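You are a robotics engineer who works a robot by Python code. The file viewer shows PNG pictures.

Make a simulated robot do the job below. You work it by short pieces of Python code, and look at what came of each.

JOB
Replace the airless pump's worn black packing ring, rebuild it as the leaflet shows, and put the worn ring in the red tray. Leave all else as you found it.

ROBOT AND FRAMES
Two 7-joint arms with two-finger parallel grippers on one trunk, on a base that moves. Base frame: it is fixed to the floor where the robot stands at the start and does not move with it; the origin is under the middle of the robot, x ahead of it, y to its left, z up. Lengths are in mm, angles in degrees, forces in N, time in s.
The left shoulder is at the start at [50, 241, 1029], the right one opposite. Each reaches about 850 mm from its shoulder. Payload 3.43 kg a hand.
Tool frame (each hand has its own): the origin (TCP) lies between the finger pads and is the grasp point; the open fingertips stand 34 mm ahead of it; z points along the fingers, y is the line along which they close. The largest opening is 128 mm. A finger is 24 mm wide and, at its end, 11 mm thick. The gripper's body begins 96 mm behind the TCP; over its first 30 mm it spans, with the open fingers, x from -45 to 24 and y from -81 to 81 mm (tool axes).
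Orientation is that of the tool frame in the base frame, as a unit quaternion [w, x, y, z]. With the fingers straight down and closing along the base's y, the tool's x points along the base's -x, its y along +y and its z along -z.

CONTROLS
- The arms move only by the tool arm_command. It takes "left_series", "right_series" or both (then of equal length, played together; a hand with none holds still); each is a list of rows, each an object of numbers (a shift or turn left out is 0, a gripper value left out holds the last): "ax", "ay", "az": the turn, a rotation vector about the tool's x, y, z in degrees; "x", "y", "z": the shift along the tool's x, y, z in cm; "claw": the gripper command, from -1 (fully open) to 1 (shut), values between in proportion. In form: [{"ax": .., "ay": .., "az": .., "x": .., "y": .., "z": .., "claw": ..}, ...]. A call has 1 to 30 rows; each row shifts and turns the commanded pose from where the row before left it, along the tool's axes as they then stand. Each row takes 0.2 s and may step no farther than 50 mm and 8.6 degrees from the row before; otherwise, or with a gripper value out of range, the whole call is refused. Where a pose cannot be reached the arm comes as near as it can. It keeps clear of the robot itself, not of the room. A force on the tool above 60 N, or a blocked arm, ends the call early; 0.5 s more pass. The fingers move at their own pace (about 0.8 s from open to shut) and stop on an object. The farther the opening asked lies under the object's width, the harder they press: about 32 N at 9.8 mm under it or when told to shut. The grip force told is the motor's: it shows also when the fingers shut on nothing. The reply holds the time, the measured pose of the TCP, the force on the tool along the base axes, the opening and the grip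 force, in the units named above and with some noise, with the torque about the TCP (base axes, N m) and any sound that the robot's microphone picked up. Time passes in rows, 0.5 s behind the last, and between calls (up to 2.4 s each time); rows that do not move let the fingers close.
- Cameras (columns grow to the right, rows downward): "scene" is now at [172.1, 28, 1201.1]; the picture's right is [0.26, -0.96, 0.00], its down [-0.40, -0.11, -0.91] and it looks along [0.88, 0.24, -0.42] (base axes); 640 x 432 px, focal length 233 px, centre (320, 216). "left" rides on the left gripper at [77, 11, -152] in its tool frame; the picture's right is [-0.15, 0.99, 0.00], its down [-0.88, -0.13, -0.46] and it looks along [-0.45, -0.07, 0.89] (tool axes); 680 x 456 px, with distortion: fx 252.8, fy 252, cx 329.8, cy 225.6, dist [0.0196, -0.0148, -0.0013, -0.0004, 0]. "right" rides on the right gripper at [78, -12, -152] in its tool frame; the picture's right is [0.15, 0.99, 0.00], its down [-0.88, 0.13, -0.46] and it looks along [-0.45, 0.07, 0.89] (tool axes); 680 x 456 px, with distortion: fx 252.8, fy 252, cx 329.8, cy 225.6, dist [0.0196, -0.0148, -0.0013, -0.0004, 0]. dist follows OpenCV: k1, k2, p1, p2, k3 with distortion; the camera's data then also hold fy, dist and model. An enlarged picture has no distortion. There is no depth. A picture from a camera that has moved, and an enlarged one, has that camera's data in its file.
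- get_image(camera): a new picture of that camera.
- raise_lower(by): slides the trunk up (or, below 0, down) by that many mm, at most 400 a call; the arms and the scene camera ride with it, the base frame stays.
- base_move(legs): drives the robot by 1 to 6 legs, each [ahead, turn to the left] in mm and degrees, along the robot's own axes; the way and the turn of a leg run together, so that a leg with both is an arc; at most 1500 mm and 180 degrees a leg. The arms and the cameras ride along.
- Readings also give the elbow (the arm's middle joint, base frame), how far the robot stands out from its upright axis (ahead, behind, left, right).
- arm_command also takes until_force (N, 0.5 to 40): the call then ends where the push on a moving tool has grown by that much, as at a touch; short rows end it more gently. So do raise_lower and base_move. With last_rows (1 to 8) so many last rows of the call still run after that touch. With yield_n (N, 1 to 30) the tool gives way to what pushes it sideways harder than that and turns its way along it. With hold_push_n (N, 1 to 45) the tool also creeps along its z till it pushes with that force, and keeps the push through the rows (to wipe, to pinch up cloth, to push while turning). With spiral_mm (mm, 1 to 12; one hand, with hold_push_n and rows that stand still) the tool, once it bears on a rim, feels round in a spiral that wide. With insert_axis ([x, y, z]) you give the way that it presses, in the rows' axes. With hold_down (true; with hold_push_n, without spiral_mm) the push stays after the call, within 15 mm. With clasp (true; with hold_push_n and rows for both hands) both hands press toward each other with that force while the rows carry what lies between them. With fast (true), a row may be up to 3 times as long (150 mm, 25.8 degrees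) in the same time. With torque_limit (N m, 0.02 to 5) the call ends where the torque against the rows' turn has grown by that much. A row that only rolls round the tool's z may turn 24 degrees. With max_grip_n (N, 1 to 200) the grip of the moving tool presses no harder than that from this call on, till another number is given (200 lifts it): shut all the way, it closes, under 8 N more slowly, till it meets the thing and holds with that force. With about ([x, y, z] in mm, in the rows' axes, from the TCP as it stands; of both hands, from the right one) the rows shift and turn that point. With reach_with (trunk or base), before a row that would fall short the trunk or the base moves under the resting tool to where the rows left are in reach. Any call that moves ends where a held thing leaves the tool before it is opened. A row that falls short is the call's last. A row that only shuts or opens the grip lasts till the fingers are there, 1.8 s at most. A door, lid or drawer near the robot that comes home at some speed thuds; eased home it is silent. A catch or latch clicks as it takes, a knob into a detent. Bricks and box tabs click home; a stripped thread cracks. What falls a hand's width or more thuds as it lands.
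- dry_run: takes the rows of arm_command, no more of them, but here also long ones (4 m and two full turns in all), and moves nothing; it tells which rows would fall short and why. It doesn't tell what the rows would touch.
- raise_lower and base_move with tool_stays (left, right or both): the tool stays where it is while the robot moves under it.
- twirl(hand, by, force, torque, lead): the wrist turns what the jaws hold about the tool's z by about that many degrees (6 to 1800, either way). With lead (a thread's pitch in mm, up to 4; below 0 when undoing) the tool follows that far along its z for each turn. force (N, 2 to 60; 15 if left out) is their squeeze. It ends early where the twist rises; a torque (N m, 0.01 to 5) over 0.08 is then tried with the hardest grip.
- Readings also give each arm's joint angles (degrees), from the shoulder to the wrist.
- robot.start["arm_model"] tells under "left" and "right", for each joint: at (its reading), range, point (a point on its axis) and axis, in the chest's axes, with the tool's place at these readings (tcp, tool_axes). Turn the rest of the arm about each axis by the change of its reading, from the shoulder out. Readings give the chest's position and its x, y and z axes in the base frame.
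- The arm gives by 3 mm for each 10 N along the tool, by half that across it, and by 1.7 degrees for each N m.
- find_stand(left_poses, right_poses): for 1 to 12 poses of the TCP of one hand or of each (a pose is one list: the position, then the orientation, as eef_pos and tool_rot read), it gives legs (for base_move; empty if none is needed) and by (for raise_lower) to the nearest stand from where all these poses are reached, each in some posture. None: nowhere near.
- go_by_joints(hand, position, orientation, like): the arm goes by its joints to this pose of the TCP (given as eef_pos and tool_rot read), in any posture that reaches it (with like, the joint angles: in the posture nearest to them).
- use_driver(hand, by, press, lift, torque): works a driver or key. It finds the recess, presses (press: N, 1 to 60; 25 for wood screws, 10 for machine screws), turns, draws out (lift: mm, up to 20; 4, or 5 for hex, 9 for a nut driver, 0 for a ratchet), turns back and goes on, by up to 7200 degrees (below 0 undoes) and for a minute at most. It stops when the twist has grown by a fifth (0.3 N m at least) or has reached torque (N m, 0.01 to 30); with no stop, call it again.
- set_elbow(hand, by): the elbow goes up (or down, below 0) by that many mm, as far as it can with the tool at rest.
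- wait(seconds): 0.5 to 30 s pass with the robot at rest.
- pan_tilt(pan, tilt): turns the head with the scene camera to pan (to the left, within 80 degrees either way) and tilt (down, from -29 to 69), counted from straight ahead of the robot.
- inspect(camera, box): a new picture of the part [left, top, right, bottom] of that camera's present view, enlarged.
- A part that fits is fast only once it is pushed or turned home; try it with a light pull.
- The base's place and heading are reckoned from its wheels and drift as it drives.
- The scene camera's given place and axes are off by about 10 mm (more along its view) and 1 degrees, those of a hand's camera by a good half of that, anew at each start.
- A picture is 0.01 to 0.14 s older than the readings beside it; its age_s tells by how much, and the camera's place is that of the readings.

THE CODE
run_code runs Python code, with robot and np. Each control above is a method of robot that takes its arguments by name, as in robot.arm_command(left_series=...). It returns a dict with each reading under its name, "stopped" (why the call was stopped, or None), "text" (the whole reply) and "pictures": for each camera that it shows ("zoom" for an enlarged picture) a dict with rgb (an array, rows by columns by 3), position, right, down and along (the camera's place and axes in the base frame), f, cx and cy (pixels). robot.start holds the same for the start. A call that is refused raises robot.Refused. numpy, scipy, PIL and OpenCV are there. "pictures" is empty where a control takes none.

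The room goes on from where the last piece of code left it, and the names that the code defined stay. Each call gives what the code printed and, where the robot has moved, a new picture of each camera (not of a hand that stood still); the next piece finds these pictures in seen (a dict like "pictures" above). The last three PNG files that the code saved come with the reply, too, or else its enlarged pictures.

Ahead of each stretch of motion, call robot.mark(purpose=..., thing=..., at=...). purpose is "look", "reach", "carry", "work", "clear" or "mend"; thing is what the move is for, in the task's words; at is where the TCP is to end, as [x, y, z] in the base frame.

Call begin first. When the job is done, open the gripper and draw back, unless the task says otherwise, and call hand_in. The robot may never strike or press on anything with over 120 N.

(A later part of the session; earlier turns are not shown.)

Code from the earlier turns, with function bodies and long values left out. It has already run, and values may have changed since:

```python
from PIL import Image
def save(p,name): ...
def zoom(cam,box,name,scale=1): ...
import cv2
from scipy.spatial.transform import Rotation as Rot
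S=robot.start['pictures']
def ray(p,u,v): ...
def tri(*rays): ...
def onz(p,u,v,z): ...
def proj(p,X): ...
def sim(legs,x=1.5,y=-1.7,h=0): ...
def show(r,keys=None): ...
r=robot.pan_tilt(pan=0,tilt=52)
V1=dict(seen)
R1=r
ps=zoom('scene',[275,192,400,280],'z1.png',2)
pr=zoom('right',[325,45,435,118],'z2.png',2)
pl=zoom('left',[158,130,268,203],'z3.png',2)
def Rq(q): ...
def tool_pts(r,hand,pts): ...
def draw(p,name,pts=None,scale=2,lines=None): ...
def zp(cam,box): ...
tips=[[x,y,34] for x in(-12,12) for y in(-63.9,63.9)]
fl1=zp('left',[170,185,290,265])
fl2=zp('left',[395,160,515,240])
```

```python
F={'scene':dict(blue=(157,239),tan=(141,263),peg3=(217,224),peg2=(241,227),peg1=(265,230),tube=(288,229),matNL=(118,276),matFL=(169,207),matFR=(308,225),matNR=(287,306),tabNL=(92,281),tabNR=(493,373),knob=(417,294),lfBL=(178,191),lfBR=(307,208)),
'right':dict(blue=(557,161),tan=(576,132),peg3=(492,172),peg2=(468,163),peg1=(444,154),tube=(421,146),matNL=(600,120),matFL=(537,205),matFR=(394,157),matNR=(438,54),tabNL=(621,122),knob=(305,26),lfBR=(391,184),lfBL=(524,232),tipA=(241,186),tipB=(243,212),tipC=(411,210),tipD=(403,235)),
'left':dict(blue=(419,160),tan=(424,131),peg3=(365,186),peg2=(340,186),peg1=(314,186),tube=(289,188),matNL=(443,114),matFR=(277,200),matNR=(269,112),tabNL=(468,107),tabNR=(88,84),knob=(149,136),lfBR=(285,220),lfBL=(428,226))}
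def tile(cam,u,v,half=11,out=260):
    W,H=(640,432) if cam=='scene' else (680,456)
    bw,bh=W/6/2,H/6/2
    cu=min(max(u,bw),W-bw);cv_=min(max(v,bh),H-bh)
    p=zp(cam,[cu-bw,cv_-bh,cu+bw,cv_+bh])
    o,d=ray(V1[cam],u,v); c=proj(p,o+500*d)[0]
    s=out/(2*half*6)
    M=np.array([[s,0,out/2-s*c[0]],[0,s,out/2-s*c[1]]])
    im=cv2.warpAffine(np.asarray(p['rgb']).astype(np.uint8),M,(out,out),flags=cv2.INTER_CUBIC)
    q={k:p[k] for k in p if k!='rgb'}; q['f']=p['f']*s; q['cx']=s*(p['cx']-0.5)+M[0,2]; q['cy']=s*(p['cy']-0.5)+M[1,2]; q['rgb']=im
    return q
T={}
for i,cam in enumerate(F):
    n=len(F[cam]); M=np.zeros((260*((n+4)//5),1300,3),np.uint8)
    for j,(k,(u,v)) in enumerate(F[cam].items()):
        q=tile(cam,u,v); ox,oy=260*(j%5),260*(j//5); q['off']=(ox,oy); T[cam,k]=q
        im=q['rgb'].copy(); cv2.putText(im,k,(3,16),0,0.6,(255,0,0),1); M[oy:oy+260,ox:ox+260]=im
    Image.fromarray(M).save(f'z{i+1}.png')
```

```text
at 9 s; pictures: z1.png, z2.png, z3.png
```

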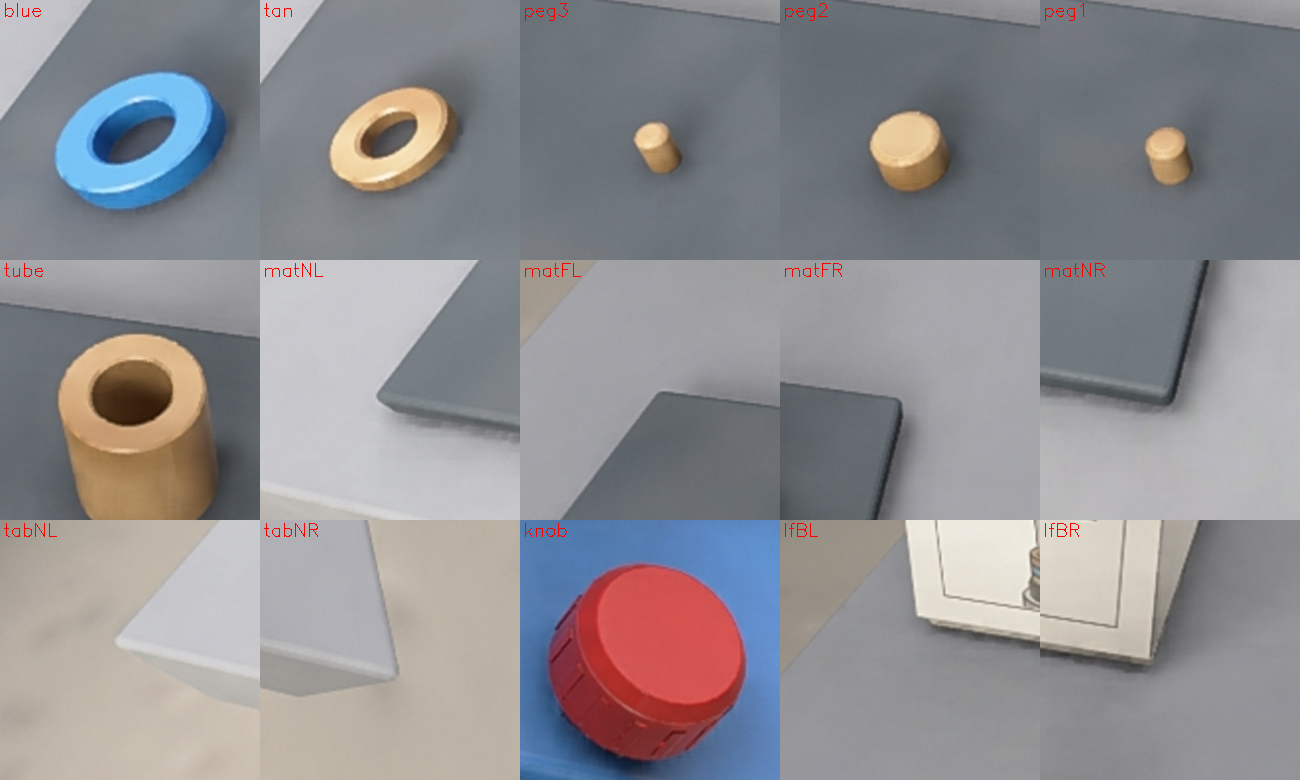

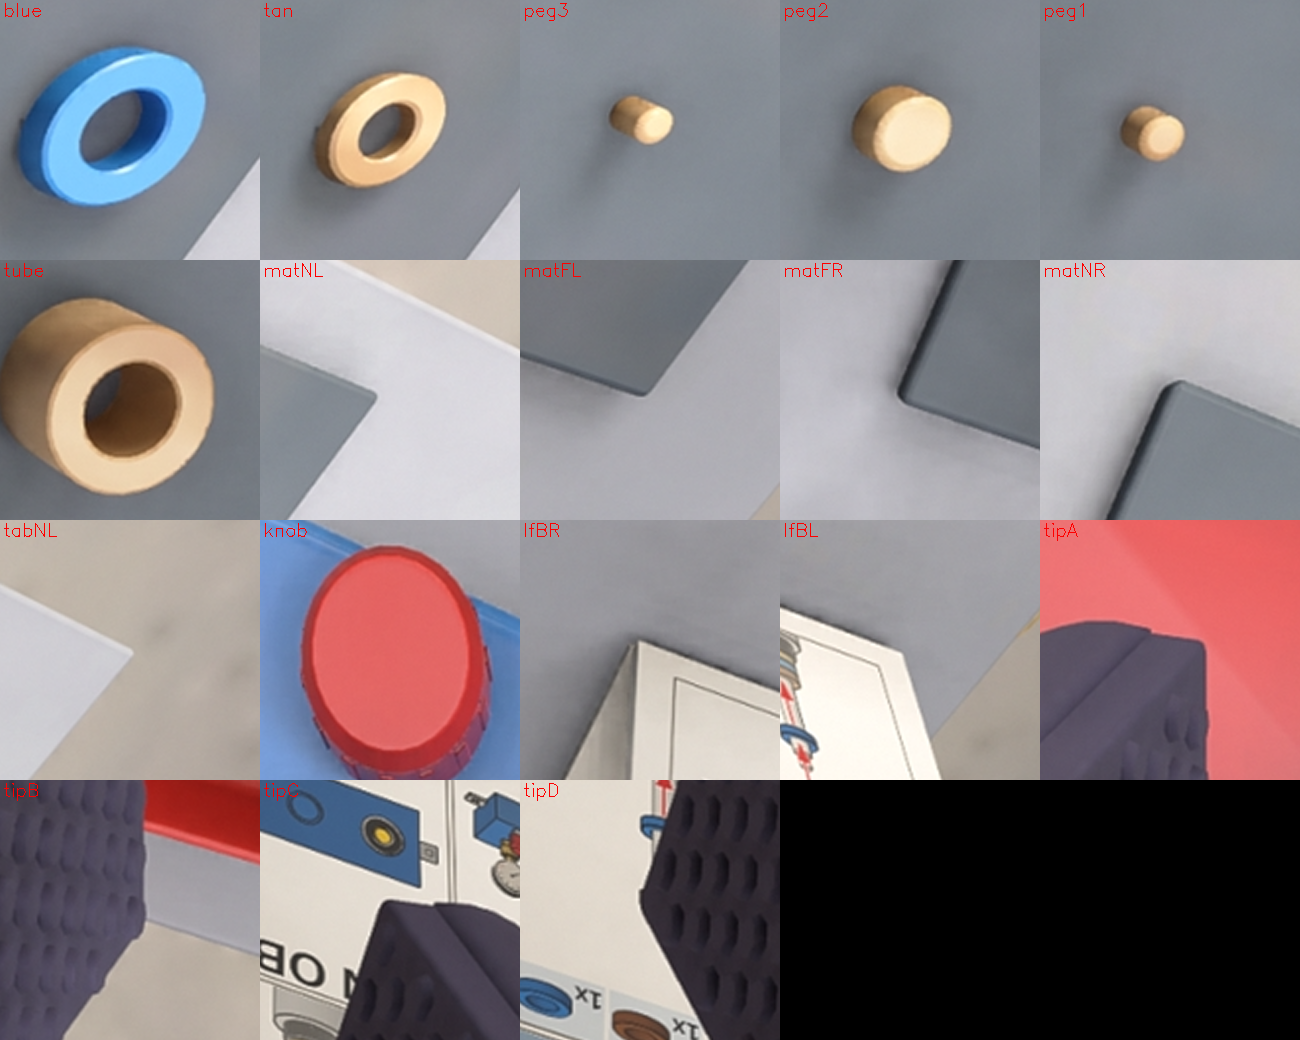

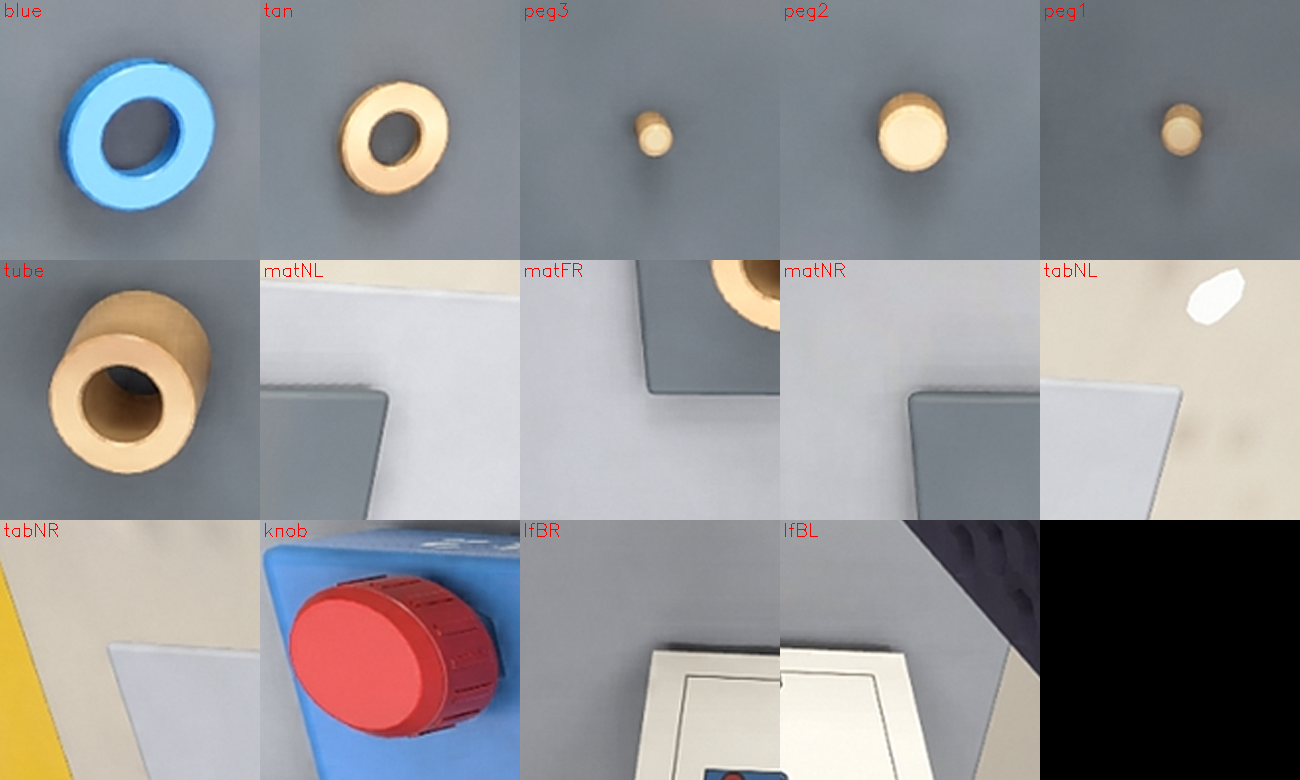

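```python
from scipy.optimize import least_squares
picks={'scene':dict(blue=(133,131),tan=(389,134),peg3=(652,133),peg2=(906,137),peg1=(1166,139),tube=(132,391),matNL=(376,396),matFL=(659,391),matFR=(899,400),matNR=(1171,390),tabNL=(114,641),tabNR=(397,672),knob=(667,635),lfBL=(943,596),lfBR=(1117,626)),
'right':dict(blue=(124,131),tan=(388,131),peg3=(654,125),peg2=(913,133),peg1=(1163,137),tube=(132,410),matNL=(378,397),matFL=(647,396),matFR=(904,398),matNR=(1177,384),tabNL=(134,653),knob=(391,653),lfBR=(676,678),lfBL=(878,665),tipA=(1205,642),tipB=(144,930),tipC=(385,899),tipD=(640,903)),
'left':dict(blue=(141,137),tan=(395,139),peg3=(655,139),peg2=(913,140),peg1=(1182,136),tube=(122,404),matNL=(389,394),matFR=(648,394),matNR=(909,394),tabNL=(1183,389),tabNR=(107,645),knob=(353,662),lfBR=(687,676),lfBL=(873,673))}
OBS=[]  # cam, view id, point name, cam pos, cam R(columns right,down,along), normalised xy
def camR(p): return np.stack([p['right'],p['down'],p['along']],1)
def addobs(cam,vid,name,p,u,v,sig=1.0):
    OBS.append((cam,vid,name,np.array(p['position'],float),camR(p),np.array([(u-p['cx'])/p['f'],(v-p['cy'])/p['f']]),sig))
for cam in picks:
    for k,(u,v) in picks[cam].items():
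        q=T[cam,k]; addobs(cam,cam+'1',k,q,u-q['off'][0],v-q['off'][1],2.0 if k[:3] in('mat','tab') else 1.0)
for cam,p,d in (('scene',ps,dict(cap=(649,96),slv=(633,297),filt=(1087,590),bolt=(365,739))),('right',pr,dict(cap=(1127,506),slv=(992,520),filt=(229,257))),('left',pl,dict(cap=(415,653),slv=(577,549),filt=(188,410),bolt=(1269,311)))):
    for k,(u,v) in d.items(): addobs(cam,cam+'1',k,p,u/2,v/2)
for k,p,(u,v) in (('tipA',fl1,(851,158)),('tipB',fl1,(949,468)),('tipC',fl2,(254,157)),('tipD',fl2,(250,492))): addobs('left','left1',k,p,u/2,v/2)
POSE={'left1':(np.array(R1['left_eef_pos']),Rq(R1['left_tool_rot']),63.9),'right1':(np.array(R1['right_eef_pos']),Rq(R1['right_tool_rot']),63.85)}
# nominal mounts from the start readings
st=robot.start
for h in('left','right'):
    for rr,pp in ((st,S),(R1,V1)):
        Rt=Rq(rr[h+'_tool_rot']); print(h,Rt.inv().apply(pp[h]['position']-np.array(rr[h+'_eef_pos'])).round(1),(Rt.inv().as_matrix()@camR(pp[h])).T.round(4).tolist())
def BA(verbose=True):
    names=sorted({o[2] for o in OBS if not o[2].startswith('tip')}); vids=sorted({o[1] for o in OBS})
    X0=[]
    for n in names:
        X0.append(tri(*[(o[3],(lambda d:d/np.linalg.norm(d))(o[4]@np.r_[o[5],1])) for o in OBS if o[2]==n])[0])
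    cams=['scene','left','right']
    def unpack(x):
        M={c:x[6*i:6*i+6] for i,c in enumerate(cams)}; g=x[18:21]
        Vw={v:x[21+6*i:27+6*i] for i,v in enumerate(vids)}; k=21+6*len(vids)
        P={n:x[k+3*i:k+3*i+3] for i,n in enumerate(names)}; return M,g,Vw,P
    def res(x,det=False):
        M,g,Vw,P=unpack(x); out=[];D=[]
        for cam,vid,n,pos,R,xy,sig in OBS:
            m=M[cam].copy()
            if n.startswith('tip'):
                tp,tr,hw=POSE[vid]; sx=1 if n[3] in'AC' else -1; sy=-1 if n[3] in 'AB' else 1
                X=tp+tr.apply([sx*(12+g[0]),sy*(hw+g[1]),34+g[2]])
            else: X=P[n]; m=m+Vw[vid]
            c=Rot.from_rotvec(np.radians(m[3:])).inv().apply(R.T@(X-pos)-m[:3])
            e=(c[:2]/c[2]-xy)/(0.0008*sig*(2 if n.startswith('tip') else 1)); out+=list(e); D.append((vid,n,e.round(1)))
        for c in cams:
            s=1 if c=='scene' else 0.55
            out+=list(M[c]/(s*np.array([6,6,10,.6,.6,.6])))
        for v in vids: out+=list(Vw[v]/np.array([.5,.5,.5,.06,.06,.06]))
        out+=list(g/np.array([.5,2,1.5]))
        mz=[P[n][2] for n in names if n.startswith('mat')]; out+=list((np.array(mz)-np.mean(mz))/0.7)
        out.append((P['tabNL'][2]-P['tabNR'][2])/1.0); out.append((P['lfBL'][2]-P['lfBR'][2])/.5)
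        out+=list((P['cap'][:2]-P['slv'][:2])/0.4)
        for f in EXTRA: out+=list(np.atleast_1d(f(P)))
        return D if det else np.array(out)
    x0=np.r_[np.zeros(21+6*len(vids)),np.ravel(X0)]
    s=least_squares(res,x0); M,g,Vw,P=unpack(s.x)
    cov=np.linalg.inv(s.jac.T@s.jac); sM,sg,_,sP=unpack(np.sqrt(np.diag(cov)))
    if verbose:
        print('cost',s.cost,len(s.fun)-len(x0),'g',g.round(2))
        for c in cams: print(c,M[c].round(2),sM[c].round(2))
        for n in names: print(n,P[n].round(1),sP[n].round(1))
        print([d for d in res(s.x,True) if np.abs(d[2]).max()>2])
    return M,P,Vw
EXTRA=[]
MNT,PT,VW=BA()
```

```text
left [  77.    12.  -150.8] [[-0.1457, 0.9893, -0.0003], [-0.8807, -0.1298, -0.4555], [-0.4507, -0.0661, 0.8902]]
left [  77.8   12.4 -152.4] [[-0.1442, 0.9895, 0.0012], [-0.8811, -0.1279, -0.4553], [-0.4504, -0.0668, 0.8904]]
right [  77.7  -11.5 -151.9] [[0.1461, 0.9893, 0.0007], [-0.8812, 0.1306, -0.4543], [-0.4496, 0.0658, 0.8908]]
right [  77.5  -11.6 -152.1] [[0.1471, 0.9892, 0.0008], [-0.881, 0.1314, -0.4546], [-0.4497, 0.0662, 0.8907]]
cost 18.637832480757332 75 g [-0.01  2.27 -0.15]
scene [-4.34  5.95  9.74  1.09 -0.27 -0.24] [1.08 1.66 3.02 0.2  0.14 0.11]
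left [-4.27  5.95  3.57  0.41  0.51  0.39] [0.59 0.88 2.86 0.18 0.15 0.09]
right [ 1.36 -3.2  -3.55 -0.01  0.26 -0.07] [0.5  0.89 2.93 0.19 0.12 0.09]
blue [815.2 501.8 818.1] [2.1 2.1 3.8]
bolt [701.7 107.3 810.6] [2.  1.  3.7]
cap [ 684.3   53.4 1061.1] [1.4 0.6 2.9]
filt [656.1 -37.4 938.5] [1.7 0.8 3.2]
knob [ 594.6 -107.6  873.1] [1.9 1.1 3.4]
lfBL [1019.2  499.6  814.3] [2.6 2.3 3.8]
lfBR [900.2 115.8 814.4] [2.1 1.  3.8]
matFL [935.7 510.7 810. ] [2.7 2.5 3.8]
matFR [829.  105.7 810. ] [2.2 1.1 3.7]
matNL [719.7 567.5 809.9] [2.1 2.5 3.8]
matNR [613.1 162.4 810. ] [2.  1.  3.7]
peg1 [813.5 220.7 821.9] [2.  1.1 3.6]
peg2 [831.  286.5 821.3] [2.  1.3 3.6]
peg3 [848.1 352.2 821.3] [2.1 1.5 3.6]
slv [ 684.2   53.2 1008.5] [1.5 0.6 2.9]
tabNL [719.8 633.3 801.3] [2.2 3.2 4.3]
tabNR [ 452.6 -226.   801.1] [2.4 2.5 4.3]
tan [747.4 519.4 815.3] [2.1 2.2 3.8]
tube [796.1 155.2 845.9] [1.9 1.  3.5]
[]
at 9 s; pictures: none, as the robot has not moved
```

```python
def cor(p,cam):
    m=MNT[cam]; R=camR(p); q=dict(p)
    q['position']=np.asarray(p['position'])+R@m[:3]; R2=R@Rot.from_rotvec(np.radians(m[3:])).as_matrix()
    q['right'],q['down'],q['along']=R2.T; return q
def cz(cam,box): return cor(zp(cam,box),cam)
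def Rdown(yaw=0,tilt=0): # tilt>0: fingers point ahead
    return Rot.from_euler('z',yaw,degrees=True)*Rot.from_euler('y',180-tilt,degrees=True)
LAST={'r':R1}
def cur(h):
    r=LAST['r']; return np.array(r[h+'_eef_pos'],float),Rq(r[h+'_tool_rot'])
def claw(w): return float(np.clip(1-w/64,-1,1))
def poses(p0,R0,wps,R1_=None,n=None,vmax=40,blend=25,rspan=(0,1),ease=True):
    P=[np.asarray(p0,float)]+[np.asarray(w,float) for w in wps]
    pts=[P[0]]
    for i in range(1,len(P)-1):
        a,b,c=P[i-1],P[i],P[i+1]; bl=blend[i-1] if np.ndim(blend) else blend
        d1=min(bl,np.linalg.norm(b-a)*(0.5 if i>1 else 1)); d2=min(bl,np.linalg.norm(c-b)*(0.5 if i<len(P)-2 else 1))
        s=b+(a-b)/np.linalg.norm(a-b)*d1; e=b+(c-b)/np.linalg.norm(c-b)*d2
        for t in np.linspace(0,1,15): pts.append((1-t)**2*s+2*t*(1-t)*b+t*t*e)
    pts.append(P[-1]); pts=np.array(pts); s=np.r_[0,np.cumsum(np.linalg.norm(np.diff(pts,axis=0),axis=1)+1e-9)]
    R1_=R0 if R1_ is None else R1_; rv=(R0.inv()*R1_).as_rotvec()
    if n is None: n=max(2,int(np.ceil(max(s[-1]/vmax,np.degrees(np.linalg.norm(rv))/6.5/(rspan[1]-rspan[0]))))+(2 if ease else 0))
    w=np.ones(n)
    if ease and n>=4: w[0]=w[-1]=0.3; w[1]=w[-2]=0.7
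    t=np.cumsum(w)/w.sum()
    out=[]
    for u in t:
        p=np.array([np.interp(u*s[-1],s,pts[:,k]) for k in range(3)])
        f=np.clip((u-rspan[0])/(rspan[1]-rspan[0]),0,1)
        out.append((p,R0*Rot.from_rotvec(rv*f)))
    return out
def torows(p0,R0,ps,w=None,wat=0):
    rows=[]
    for i,(p,R) in enumerate(ps):
        d=R0.inv().apply(p-p0)/10; a=np.degrees((R0.inv()*R).as_rotvec())
        row=dict(x=float(d[0]),y=float(d[1]),z=float(d[2]),ax=float(a[0]),ay=float(a[1]),az=float(a[2]))
        if w is not None and i>=wat: row['claw']=claw(w)
        rows.append(row); p0,R0=p,R
    return rows
def plan(h,wps,R=None,w=None,wat=0,frm=None,**k):
    p0,R0=cur(h) if frm is None else frm
    return torows(p0,R0,poses(p0,R0,wps,R,**k),w,wat)
def brief(r,h):
    R=Rq(r[h+'_tool_rot']); e=np.degrees((R*Rdown().inv()).as_rotvec())
    print(h,'t',r['t'],'pos',r[h+'_eef_pos'],'rot',e.round(1),'F',r[h+'_wrist_force'],'T',r[h+'_ft_torque'],'w',r[h+'_grip_width'],'g',r[h+'_grasp_force'],'stop',r['stopped'])
    known=('t:','left_','right_','trunk','robot x','stands','chest','head')
    ex=[l for l in r['text'].split('\n') if not l.startswith(known)]
    if ex: print('   ',ex)
def go(left=None,right=None,**k):
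    a={}
    if left is not None: a['left_series']=left
    if right is not None: a['right_series']=right
    r=robot.arm_command(**a,**k); LAST['r']=r
    if left is not None: brief(r,'left')
    if right is not None: brief(r,'right')
    return r
AX=np.array([684.3,53.3])
# where would the right camera see the pump from a waiting pose?
Cm={'right':(np.array([77.6,-11.6,-152.]),np.array([[0.1466,0.9892,0.0007],[-0.8811,0.131,-0.4544],[-0.4496,0.066,0.8908]]).T),'left':(np.array([77.4,11.6,-152.]),np.array([[-0.1466,0.9892,-0.0007],[-0.8811,-0.131,-0.4544],[-0.4496,-0.066,0.8908]]).T)}
def vcam(h,p,R):
    M=R.as_matrix()@Cm[h][1]; return dict(position=np.asarray(p)+R.apply(Cm[h][0]),right=M[:,0],down=M[:,1],along=M[:,2],f=252.8,cx=329.8,cy=225.6)
for W,yaw in (([740,-200,1200],-5),([740,-200,1200],20),([760,-180,1170],10),([780,-190,1180],10)):
    print(W,yaw,proj(vcam('right',W,Rdown(yaw)),[[*AX,z] for z in (930,1000,1060)]).round().tolist())
lr=plan('left',[[AX[0],AX[1]+20,1185],[*AX,1130]],Rdown(0),w=52,n=12,blend=80)
rr=plan('right',[[760,-200,1190]],Rdown(5),n=12)
print(robot.dry_run(left_series=lr,right_series=rr)['text'])
```

```text
[740, -200, 1200] -5 [[495.0, 124.0], [526.0, 129.0], [564.0, 136.0]]
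[740, -200, 1200] 20 [[472.0, 193.0], [495.0, 208.0], [522.0, 226.0]]
[760, -180, 1170] 10 [[491.0, 156.0], [522.0, 167.0], [560.0, 181.0]]
[780, -190, 1180] 10 [[500.0, 144.0], [533.0, 153.0], [573.0, 164.0]]
every row is in reach
at 9 s; pictures: scene
```

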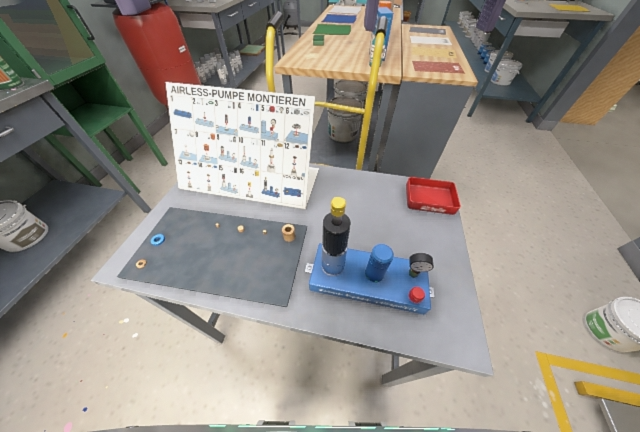

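```python
robot.mark(purpose='reach',thing='yellow cap',at=[684,53,1074])
r=go(left=lr,right=rr); print(r['text'])
V2=r['pictures']; R2=r
def circ(c,rad,z,n=48): 
    t=np.linspace(0,2*np.pi,n+1); return np.stack([c[0]+rad*np.cos(t),c[1]+rad*np.sin(t),np.full(n+1,z)],1)
def look(cam,X,name=None,lines=None,pts=None,k=6,scale=2):
    p=cor(robot.get_image(camera=cam)['pictures'][cam],cam); u,v=proj(p,X)[0]
    W,H=(640,432) if cam=='scene' else (680,456); bw,bh=W/k/2,H/k/2
    u=min(max(u,bw),W-bw);v=min(max(v,bh),H-bh)
    raw=zp(cam,[u-bw,v-bh,u+bw,v+bh]); q=cor(raw,cam); q['raw']=raw
    if name: draw(q,name,pts,scale,lines)
    return q
ln=[circ(AX,12,1059),circ(AX,24.3,1008.5)]
a=look('left',[*AX,1040],'z1.png',ln,k=5); b=look('right',[*AX,1030],'z2.png',ln,k=5); c=look('scene',[*AX,1050],'z3.png',ln,k=5)
for h in('left','right'): print(V2[h]['position'],a['raw']['position'] if h=='left' else b['raw']['position'], Rq(r[h+'_tool_rot']).inv().apply(V2[h]['position']-np.array(r[h+'_eef_pos'])).round(1))
```

```text
left t 12.1 pos [683.1, 52.7, 1129.6] rot [-0.1  0.3 -0. ] F [0.4, -0.1, 0.3] T [0.04, 0.05, -0.02] w 51.7 g 0.2 stop None
    ["left joints allow a turn about the tool's z of: [260.0, -110.0]", "right joints allow a turn about the tool's z of: [340.0, -20.0]"]
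right t 12.1 pos [758.2, -198.8, 1188.6] rot [-0.  -0.2  4.7] F [0.1, 0.1, -0.5] T [0.04, 0.01, 0.0] w 127.7 g 0.0 stop None
    ["left joints allow a turn about the tool's z of: [260.0, -110.0]", "right joints allow a turn about the tool's z of: [340.0, -20.0]"]
t: 12.1
left_eef_pos: [683.1, 52.7, 1129.6]
left_tool_rot: [-0.003, 0.0, 1.0, -0.001]
left_wrist_force: [0.4, -0.1, 0.3]
left_ft_torque: [0.04, 0.05, -0.02]
left_grip_width: 51.7
left_grasp_force: 0.2
left_joint angles: [127.0, 6.5, -107.7, 88.1, 128.0, -80.9, 78.0]
left_elbow: [609.6, 342.8, 1398.9]
right_eef_pos: [758.2, -198.8, 1188.6]
right_tool_rot: [0.002, -0.041, 0.999, 0.0]
right_wrist_force: [0.1, 0.1, -0.5]
right_ft_torque: [0.04, 0.01, 0.0]
right_grip_width: 127.7
right_grasp_force: 0.0
right_joint angles: [121.8, 40.8, -101.9, 78.3, -68.4, 103.7, -152.8]
right_elbow: [501.2, -339.0, 1344.3]
left joints allow a turn about the tool's z of: [260.0, -110.0]
right joints allow a turn about the tool's z of: [340.0, -20.0]
trunk travel left (down, up): [-390.0, 11.0]
robot x, y, heading: [284.0, 112.9, -5.6]
stands out: [551.0, 280.0, 318.0, 497.0]
chest position: [282.1, 114.9, 1219.4]
chest axes: [[0.9952, -0.0976, 0.0001], [0.0976, 0.9952, 0.0002], [-0.0001, -0.0002, 1.0]]
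head pan, tilt: [0.1, 52.1]
Traceback (most recent call last):
  File "code14", line 15, in <module>
    for h in('left','right'): print(V2[h]['position'],a['raw']['position'] if h=='left' else b['raw']['position'], Rq(r[h+'_tool_rot']).inv().apply(V2[h]['position']-np.array(r[h+'_eef_pos'])).round(1))
                                    ~~^^^
KeyError: 'left'
at 12 s; pictures: scene, right, left, z1.png, z2.png, z3.png
```

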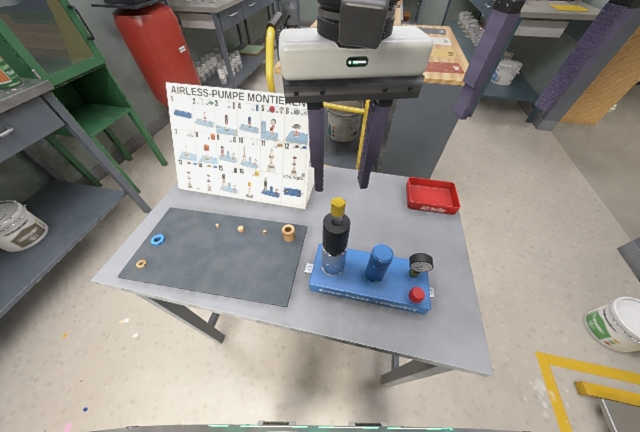

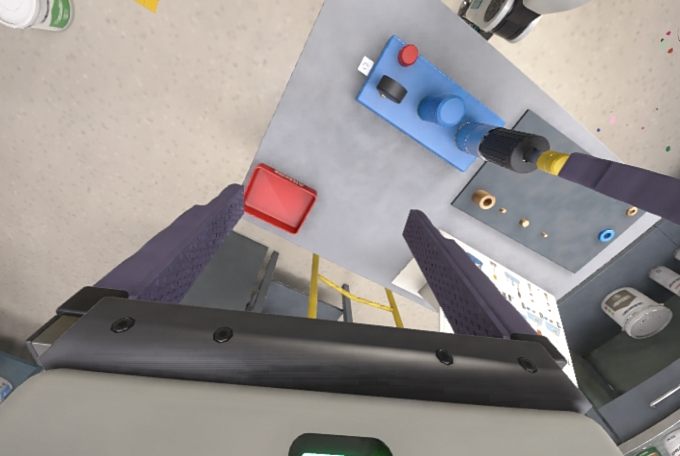

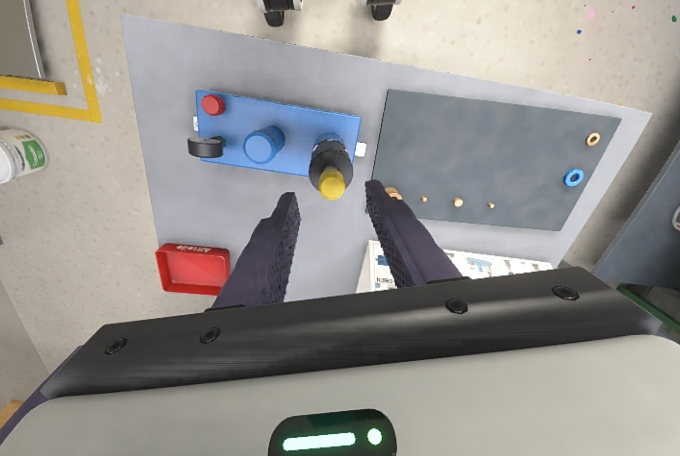

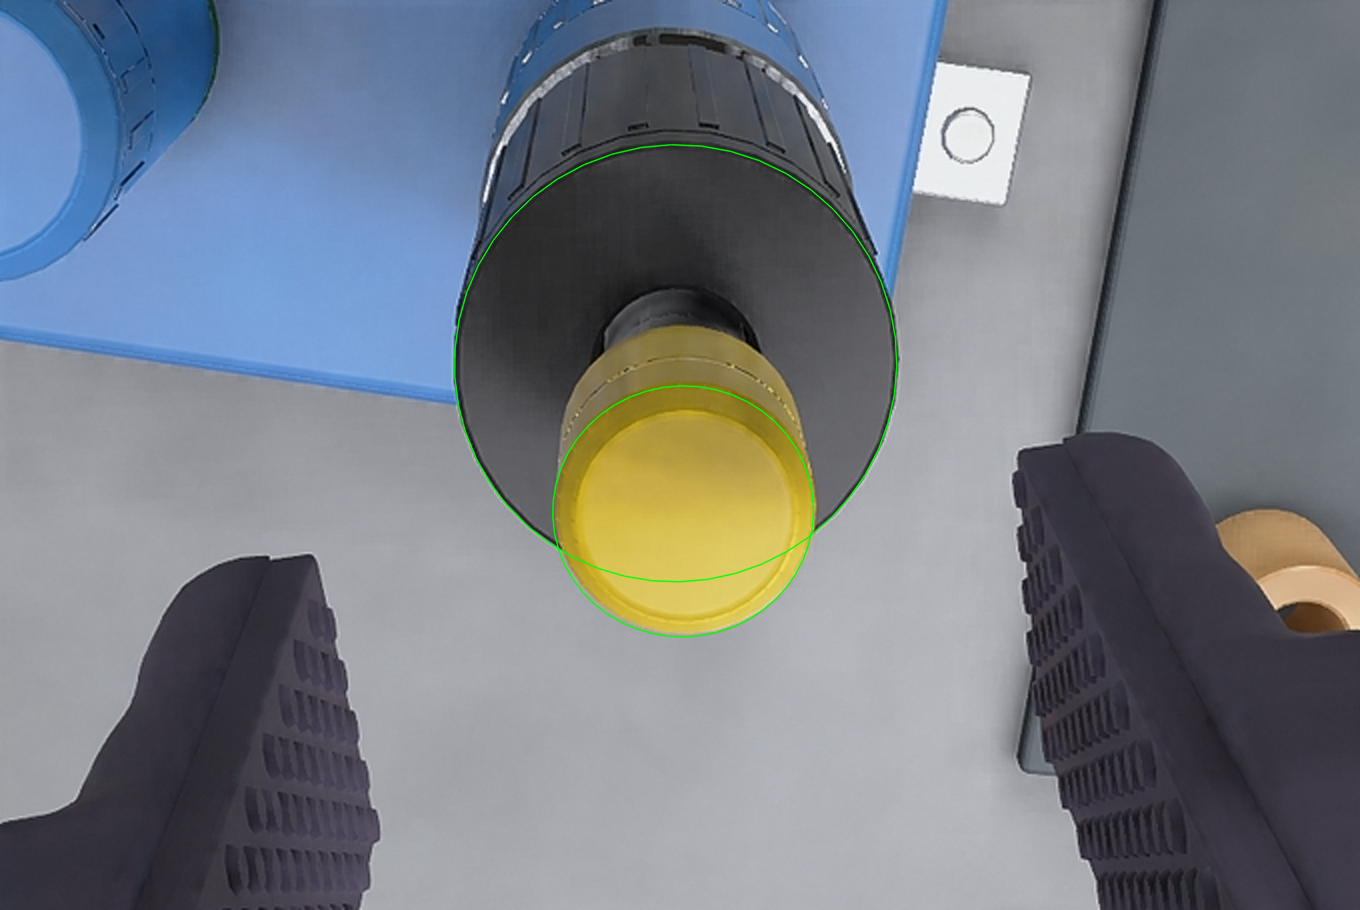

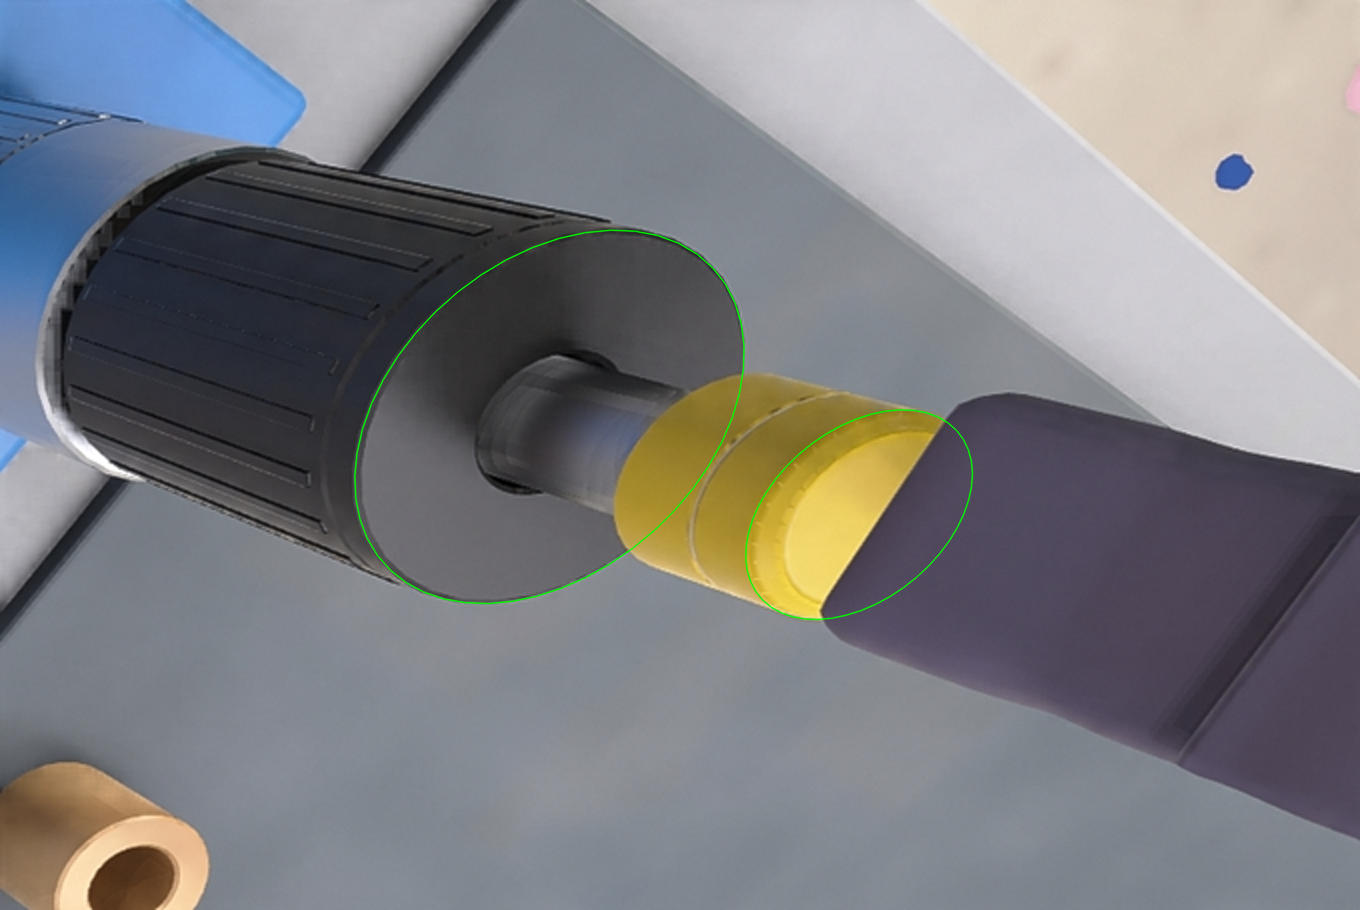

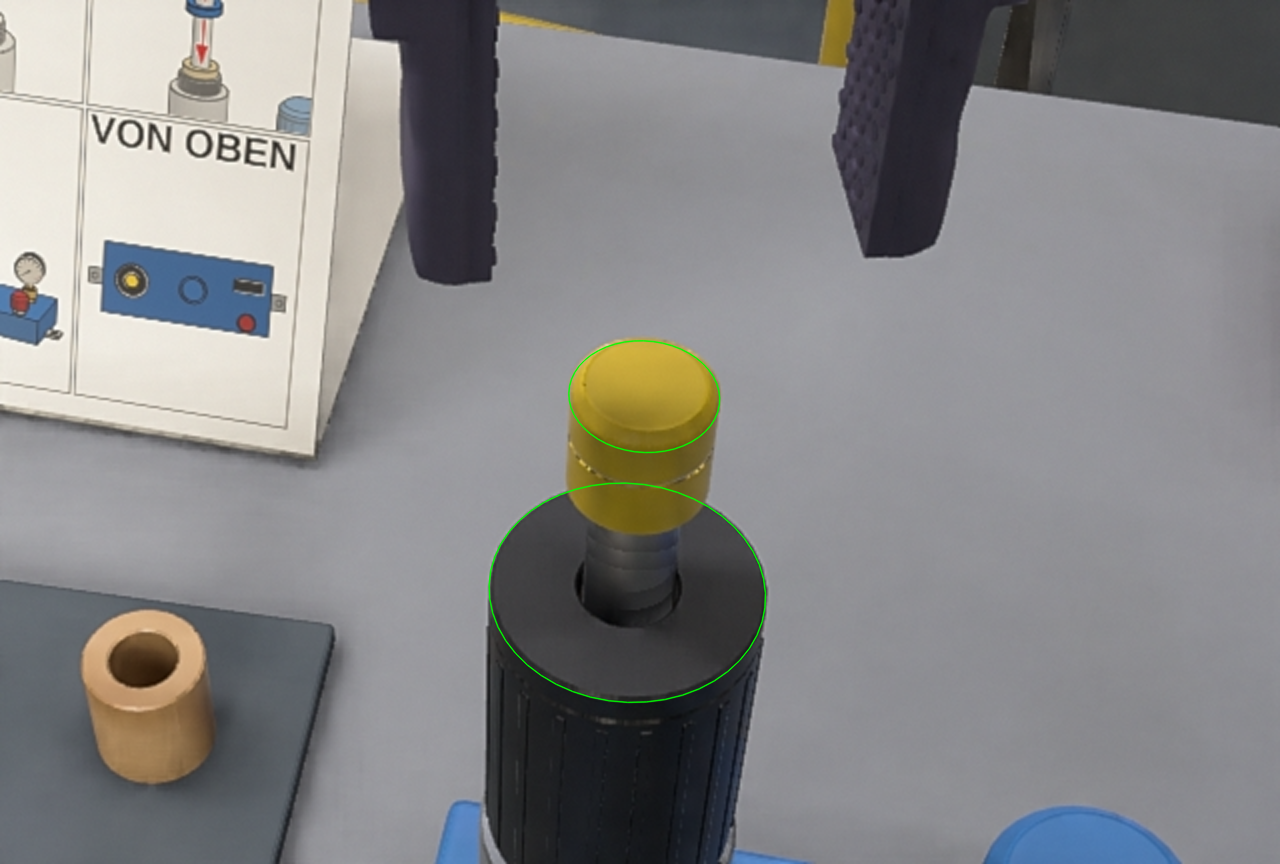

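```python
LOG={'left':[],'right':[]}
def logm(r,h,p):
    Rt=Rq(r[h+'_tool_rot']); LOG[h].append((Rt.inv().apply(np.asarray(p['position'])-np.array(r[h+'_eef_pos'])),Rot.from_matrix(Rt.inv().as_matrix()@camR(p))))
for h in('left','right'):
    logm(st,h,S[h]);logm(R1,h,V1[h]);logm(R2,h,seen[h])
    print(h,[l[0].round(1).tolist() for l in LOG[h]])
def tcp(h,p=None):
    p=p or robot.get_image(camera=h)['pictures'][h]
    Rm=Rot.concatenate([l[1] for l in LOG[h]]).mean(); pm=np.mean([l[0] for l in LOG[h]],0)
    R=Rot.from_matrix(camR(p))*Rm.inv(); return np.asarray(p['position'])-R.apply(pm),R
g=robot.get_image(camera='left'); print(g['text'],g.keys())
p,R=tcp('left'); print(p,np.degrees((R*Rdown().inv()).as_rotvec()))
def fing(p,R,w,dz=34):
    return [p+R.apply([[12,s*(w/2+1.5),0],[12,s*(w/2+1.5),dz],[-12,s*(w/2+1.5),dz],[-12,s*(w/2+1.5),0]]) for s in(-1,1)]
ln=fing(p,R,51.7)
a=look('left',[*AX,1095],'z1.png',ln,k=5); b=look('right',[*AX,1090],'z2.png',ln,k=5); c=look('scene',[*AX,1090],'z3.png',ln,k=6)
```

```text
left [[77.0, 12.0, -150.8], [77.8, 12.4, -152.4], [77.8, 12.7, -153.3]]
right [[77.7, -11.5, -151.9], [77.5, -11.6, -152.1], [77.4, -12.7, -153.1]]
taken dict_keys(['stopped', 'text', 'taken', 'pictures'])
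[ 682.92042175   52.96975141 1130.7489778 ] [-0.04772279  0.29676958 -0.18016493]
at 12 s; pictures: z1.png, z2.png, z3.png
```

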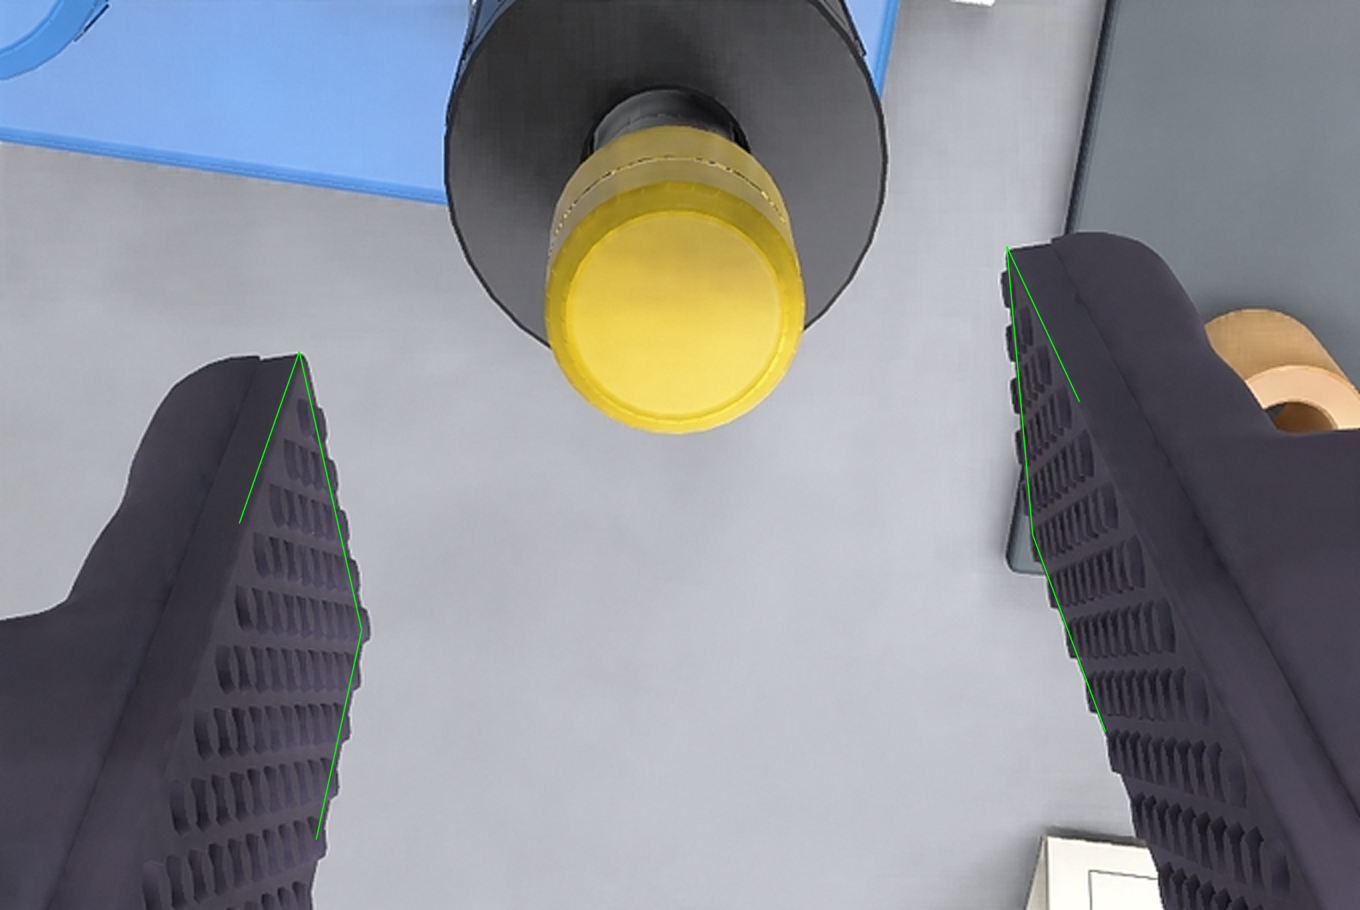

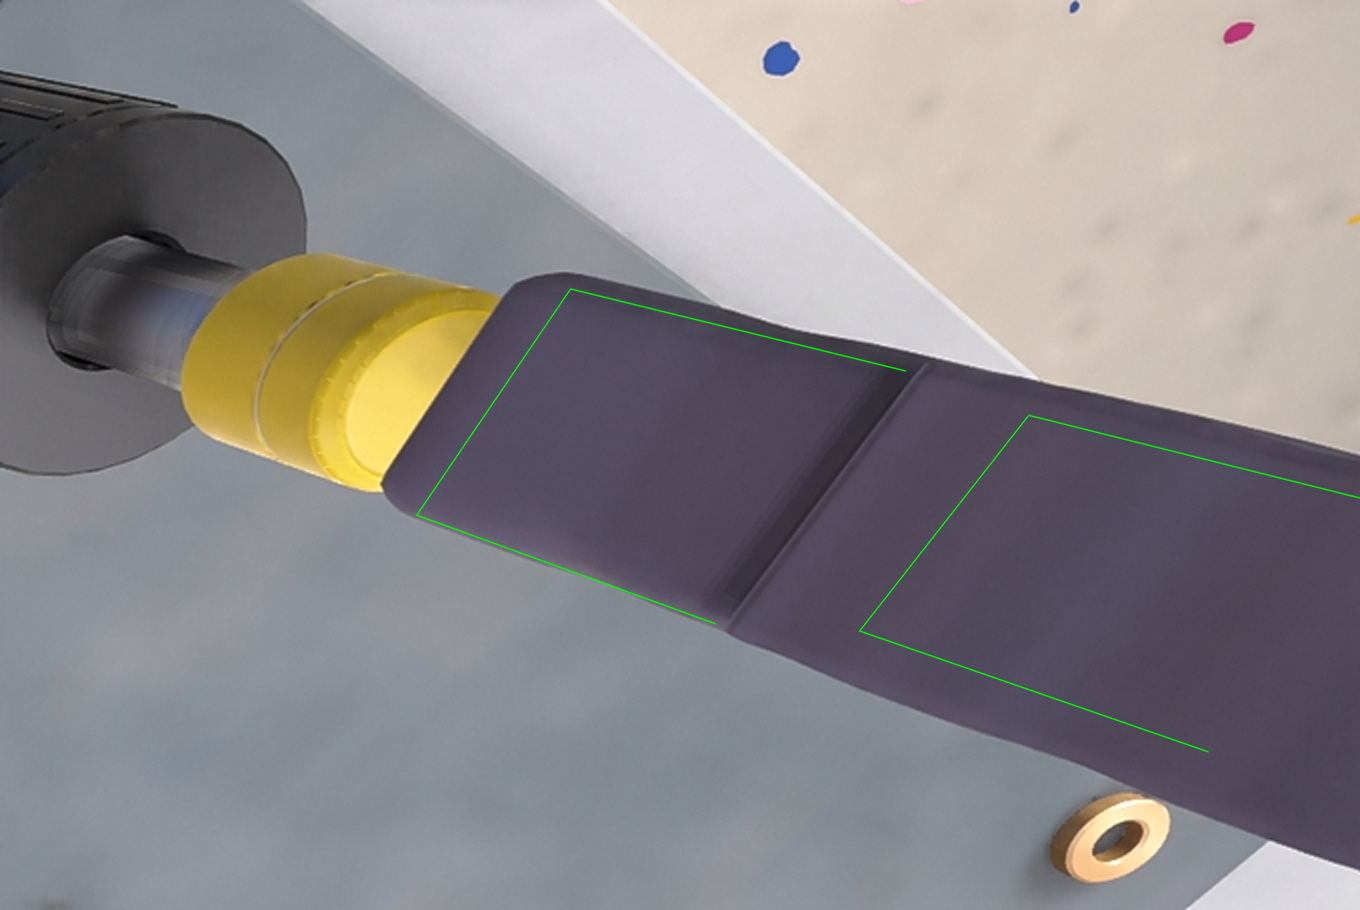

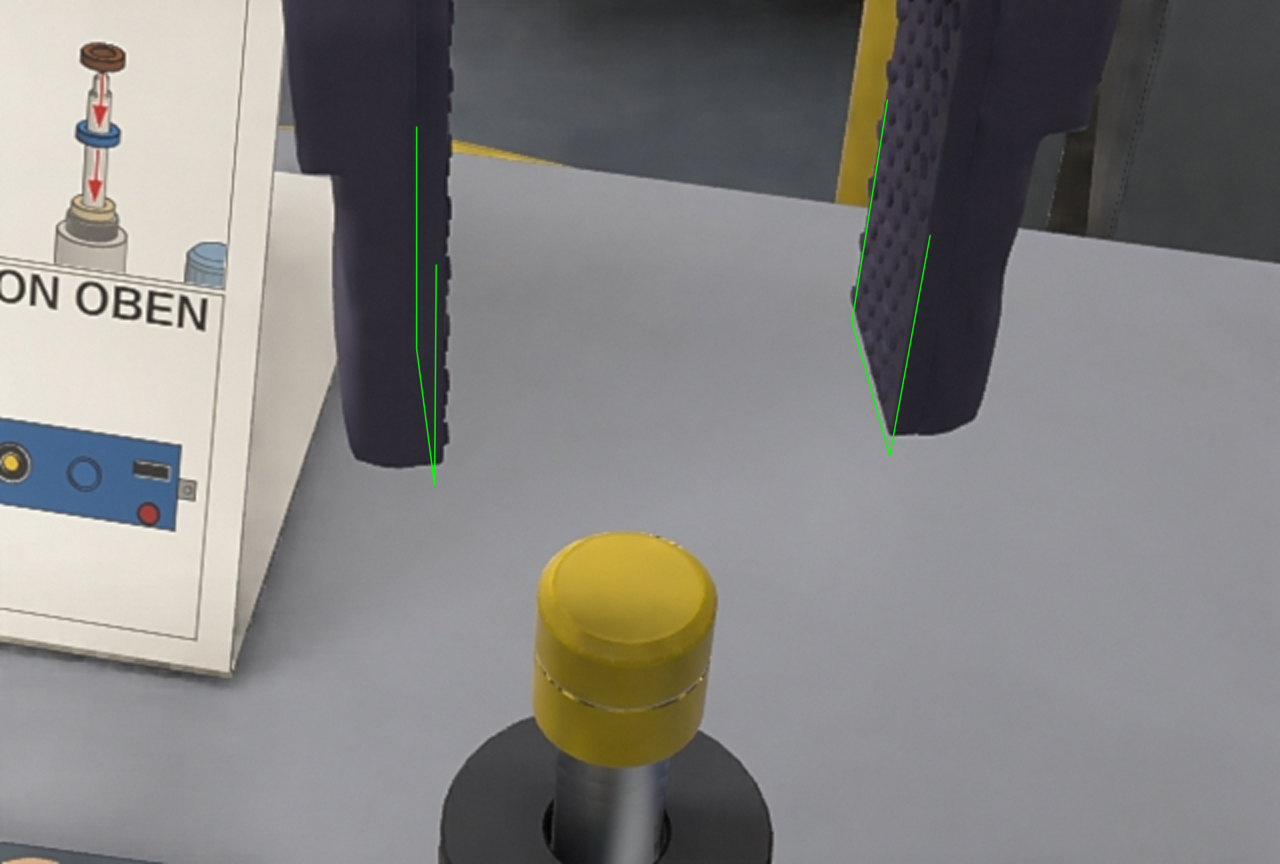

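```python
V2=dict(seen); p2,Rr2=tcp('left')
POSE['left2']=(p2,Rr2,25.85); POSE['scene2']=POSE['left2']
addobs('left','left2','cap',a['raw'],674/2,314/2); addobs('scene','scene2','cap',c['raw'],627/2,588/2)
for k,(u,v) in dict(tipA=(301,354),tipC=(1009,249)).items(): addobs('left','left2',k,a['raw'],u/2,v/2)
for k,(u,v) in dict(tipA=(892,434),tipC=(443,462),tipB=(855,316)).items(): addobs('scene','scene2',k,c['raw'],u/2,v/2,0.7)
def tiles(cam,V,names,fn):
    global V1
    old=V1; V1=V; M=np.zeros((260*((len(names)+4)//5),1300,3),np.uint8); out={}
    for j,k in enumerate(names):
        u,v=proj(cor(V[cam],cam),PT[k])[0]; q=tile(cam,u,v); ox,oy=260*(j%5),260*(j//5); q['off']=(ox,oy); out[k]=q
        im=q['rgb'].copy(); cv2.putText(im,k,(3,16),0,0.6,(255,0,0),1); M[oy:oy+260,ox:ox+260]=im
    V1=old; Image.fromarray(M).save(fn); return out
TL=tiles('left',V2,['blue','tan','peg3','peg2','peg1','knob','filt','bolt','tabNR','matNR'],'z1.png')
TR=tiles('right',V2,['blue','tan','peg3','peg2','peg1','knob','filt','tube','matFR','matFL'],'z2.png')
```

```text
at 12 s; pictures: z1.png, z2.png
```

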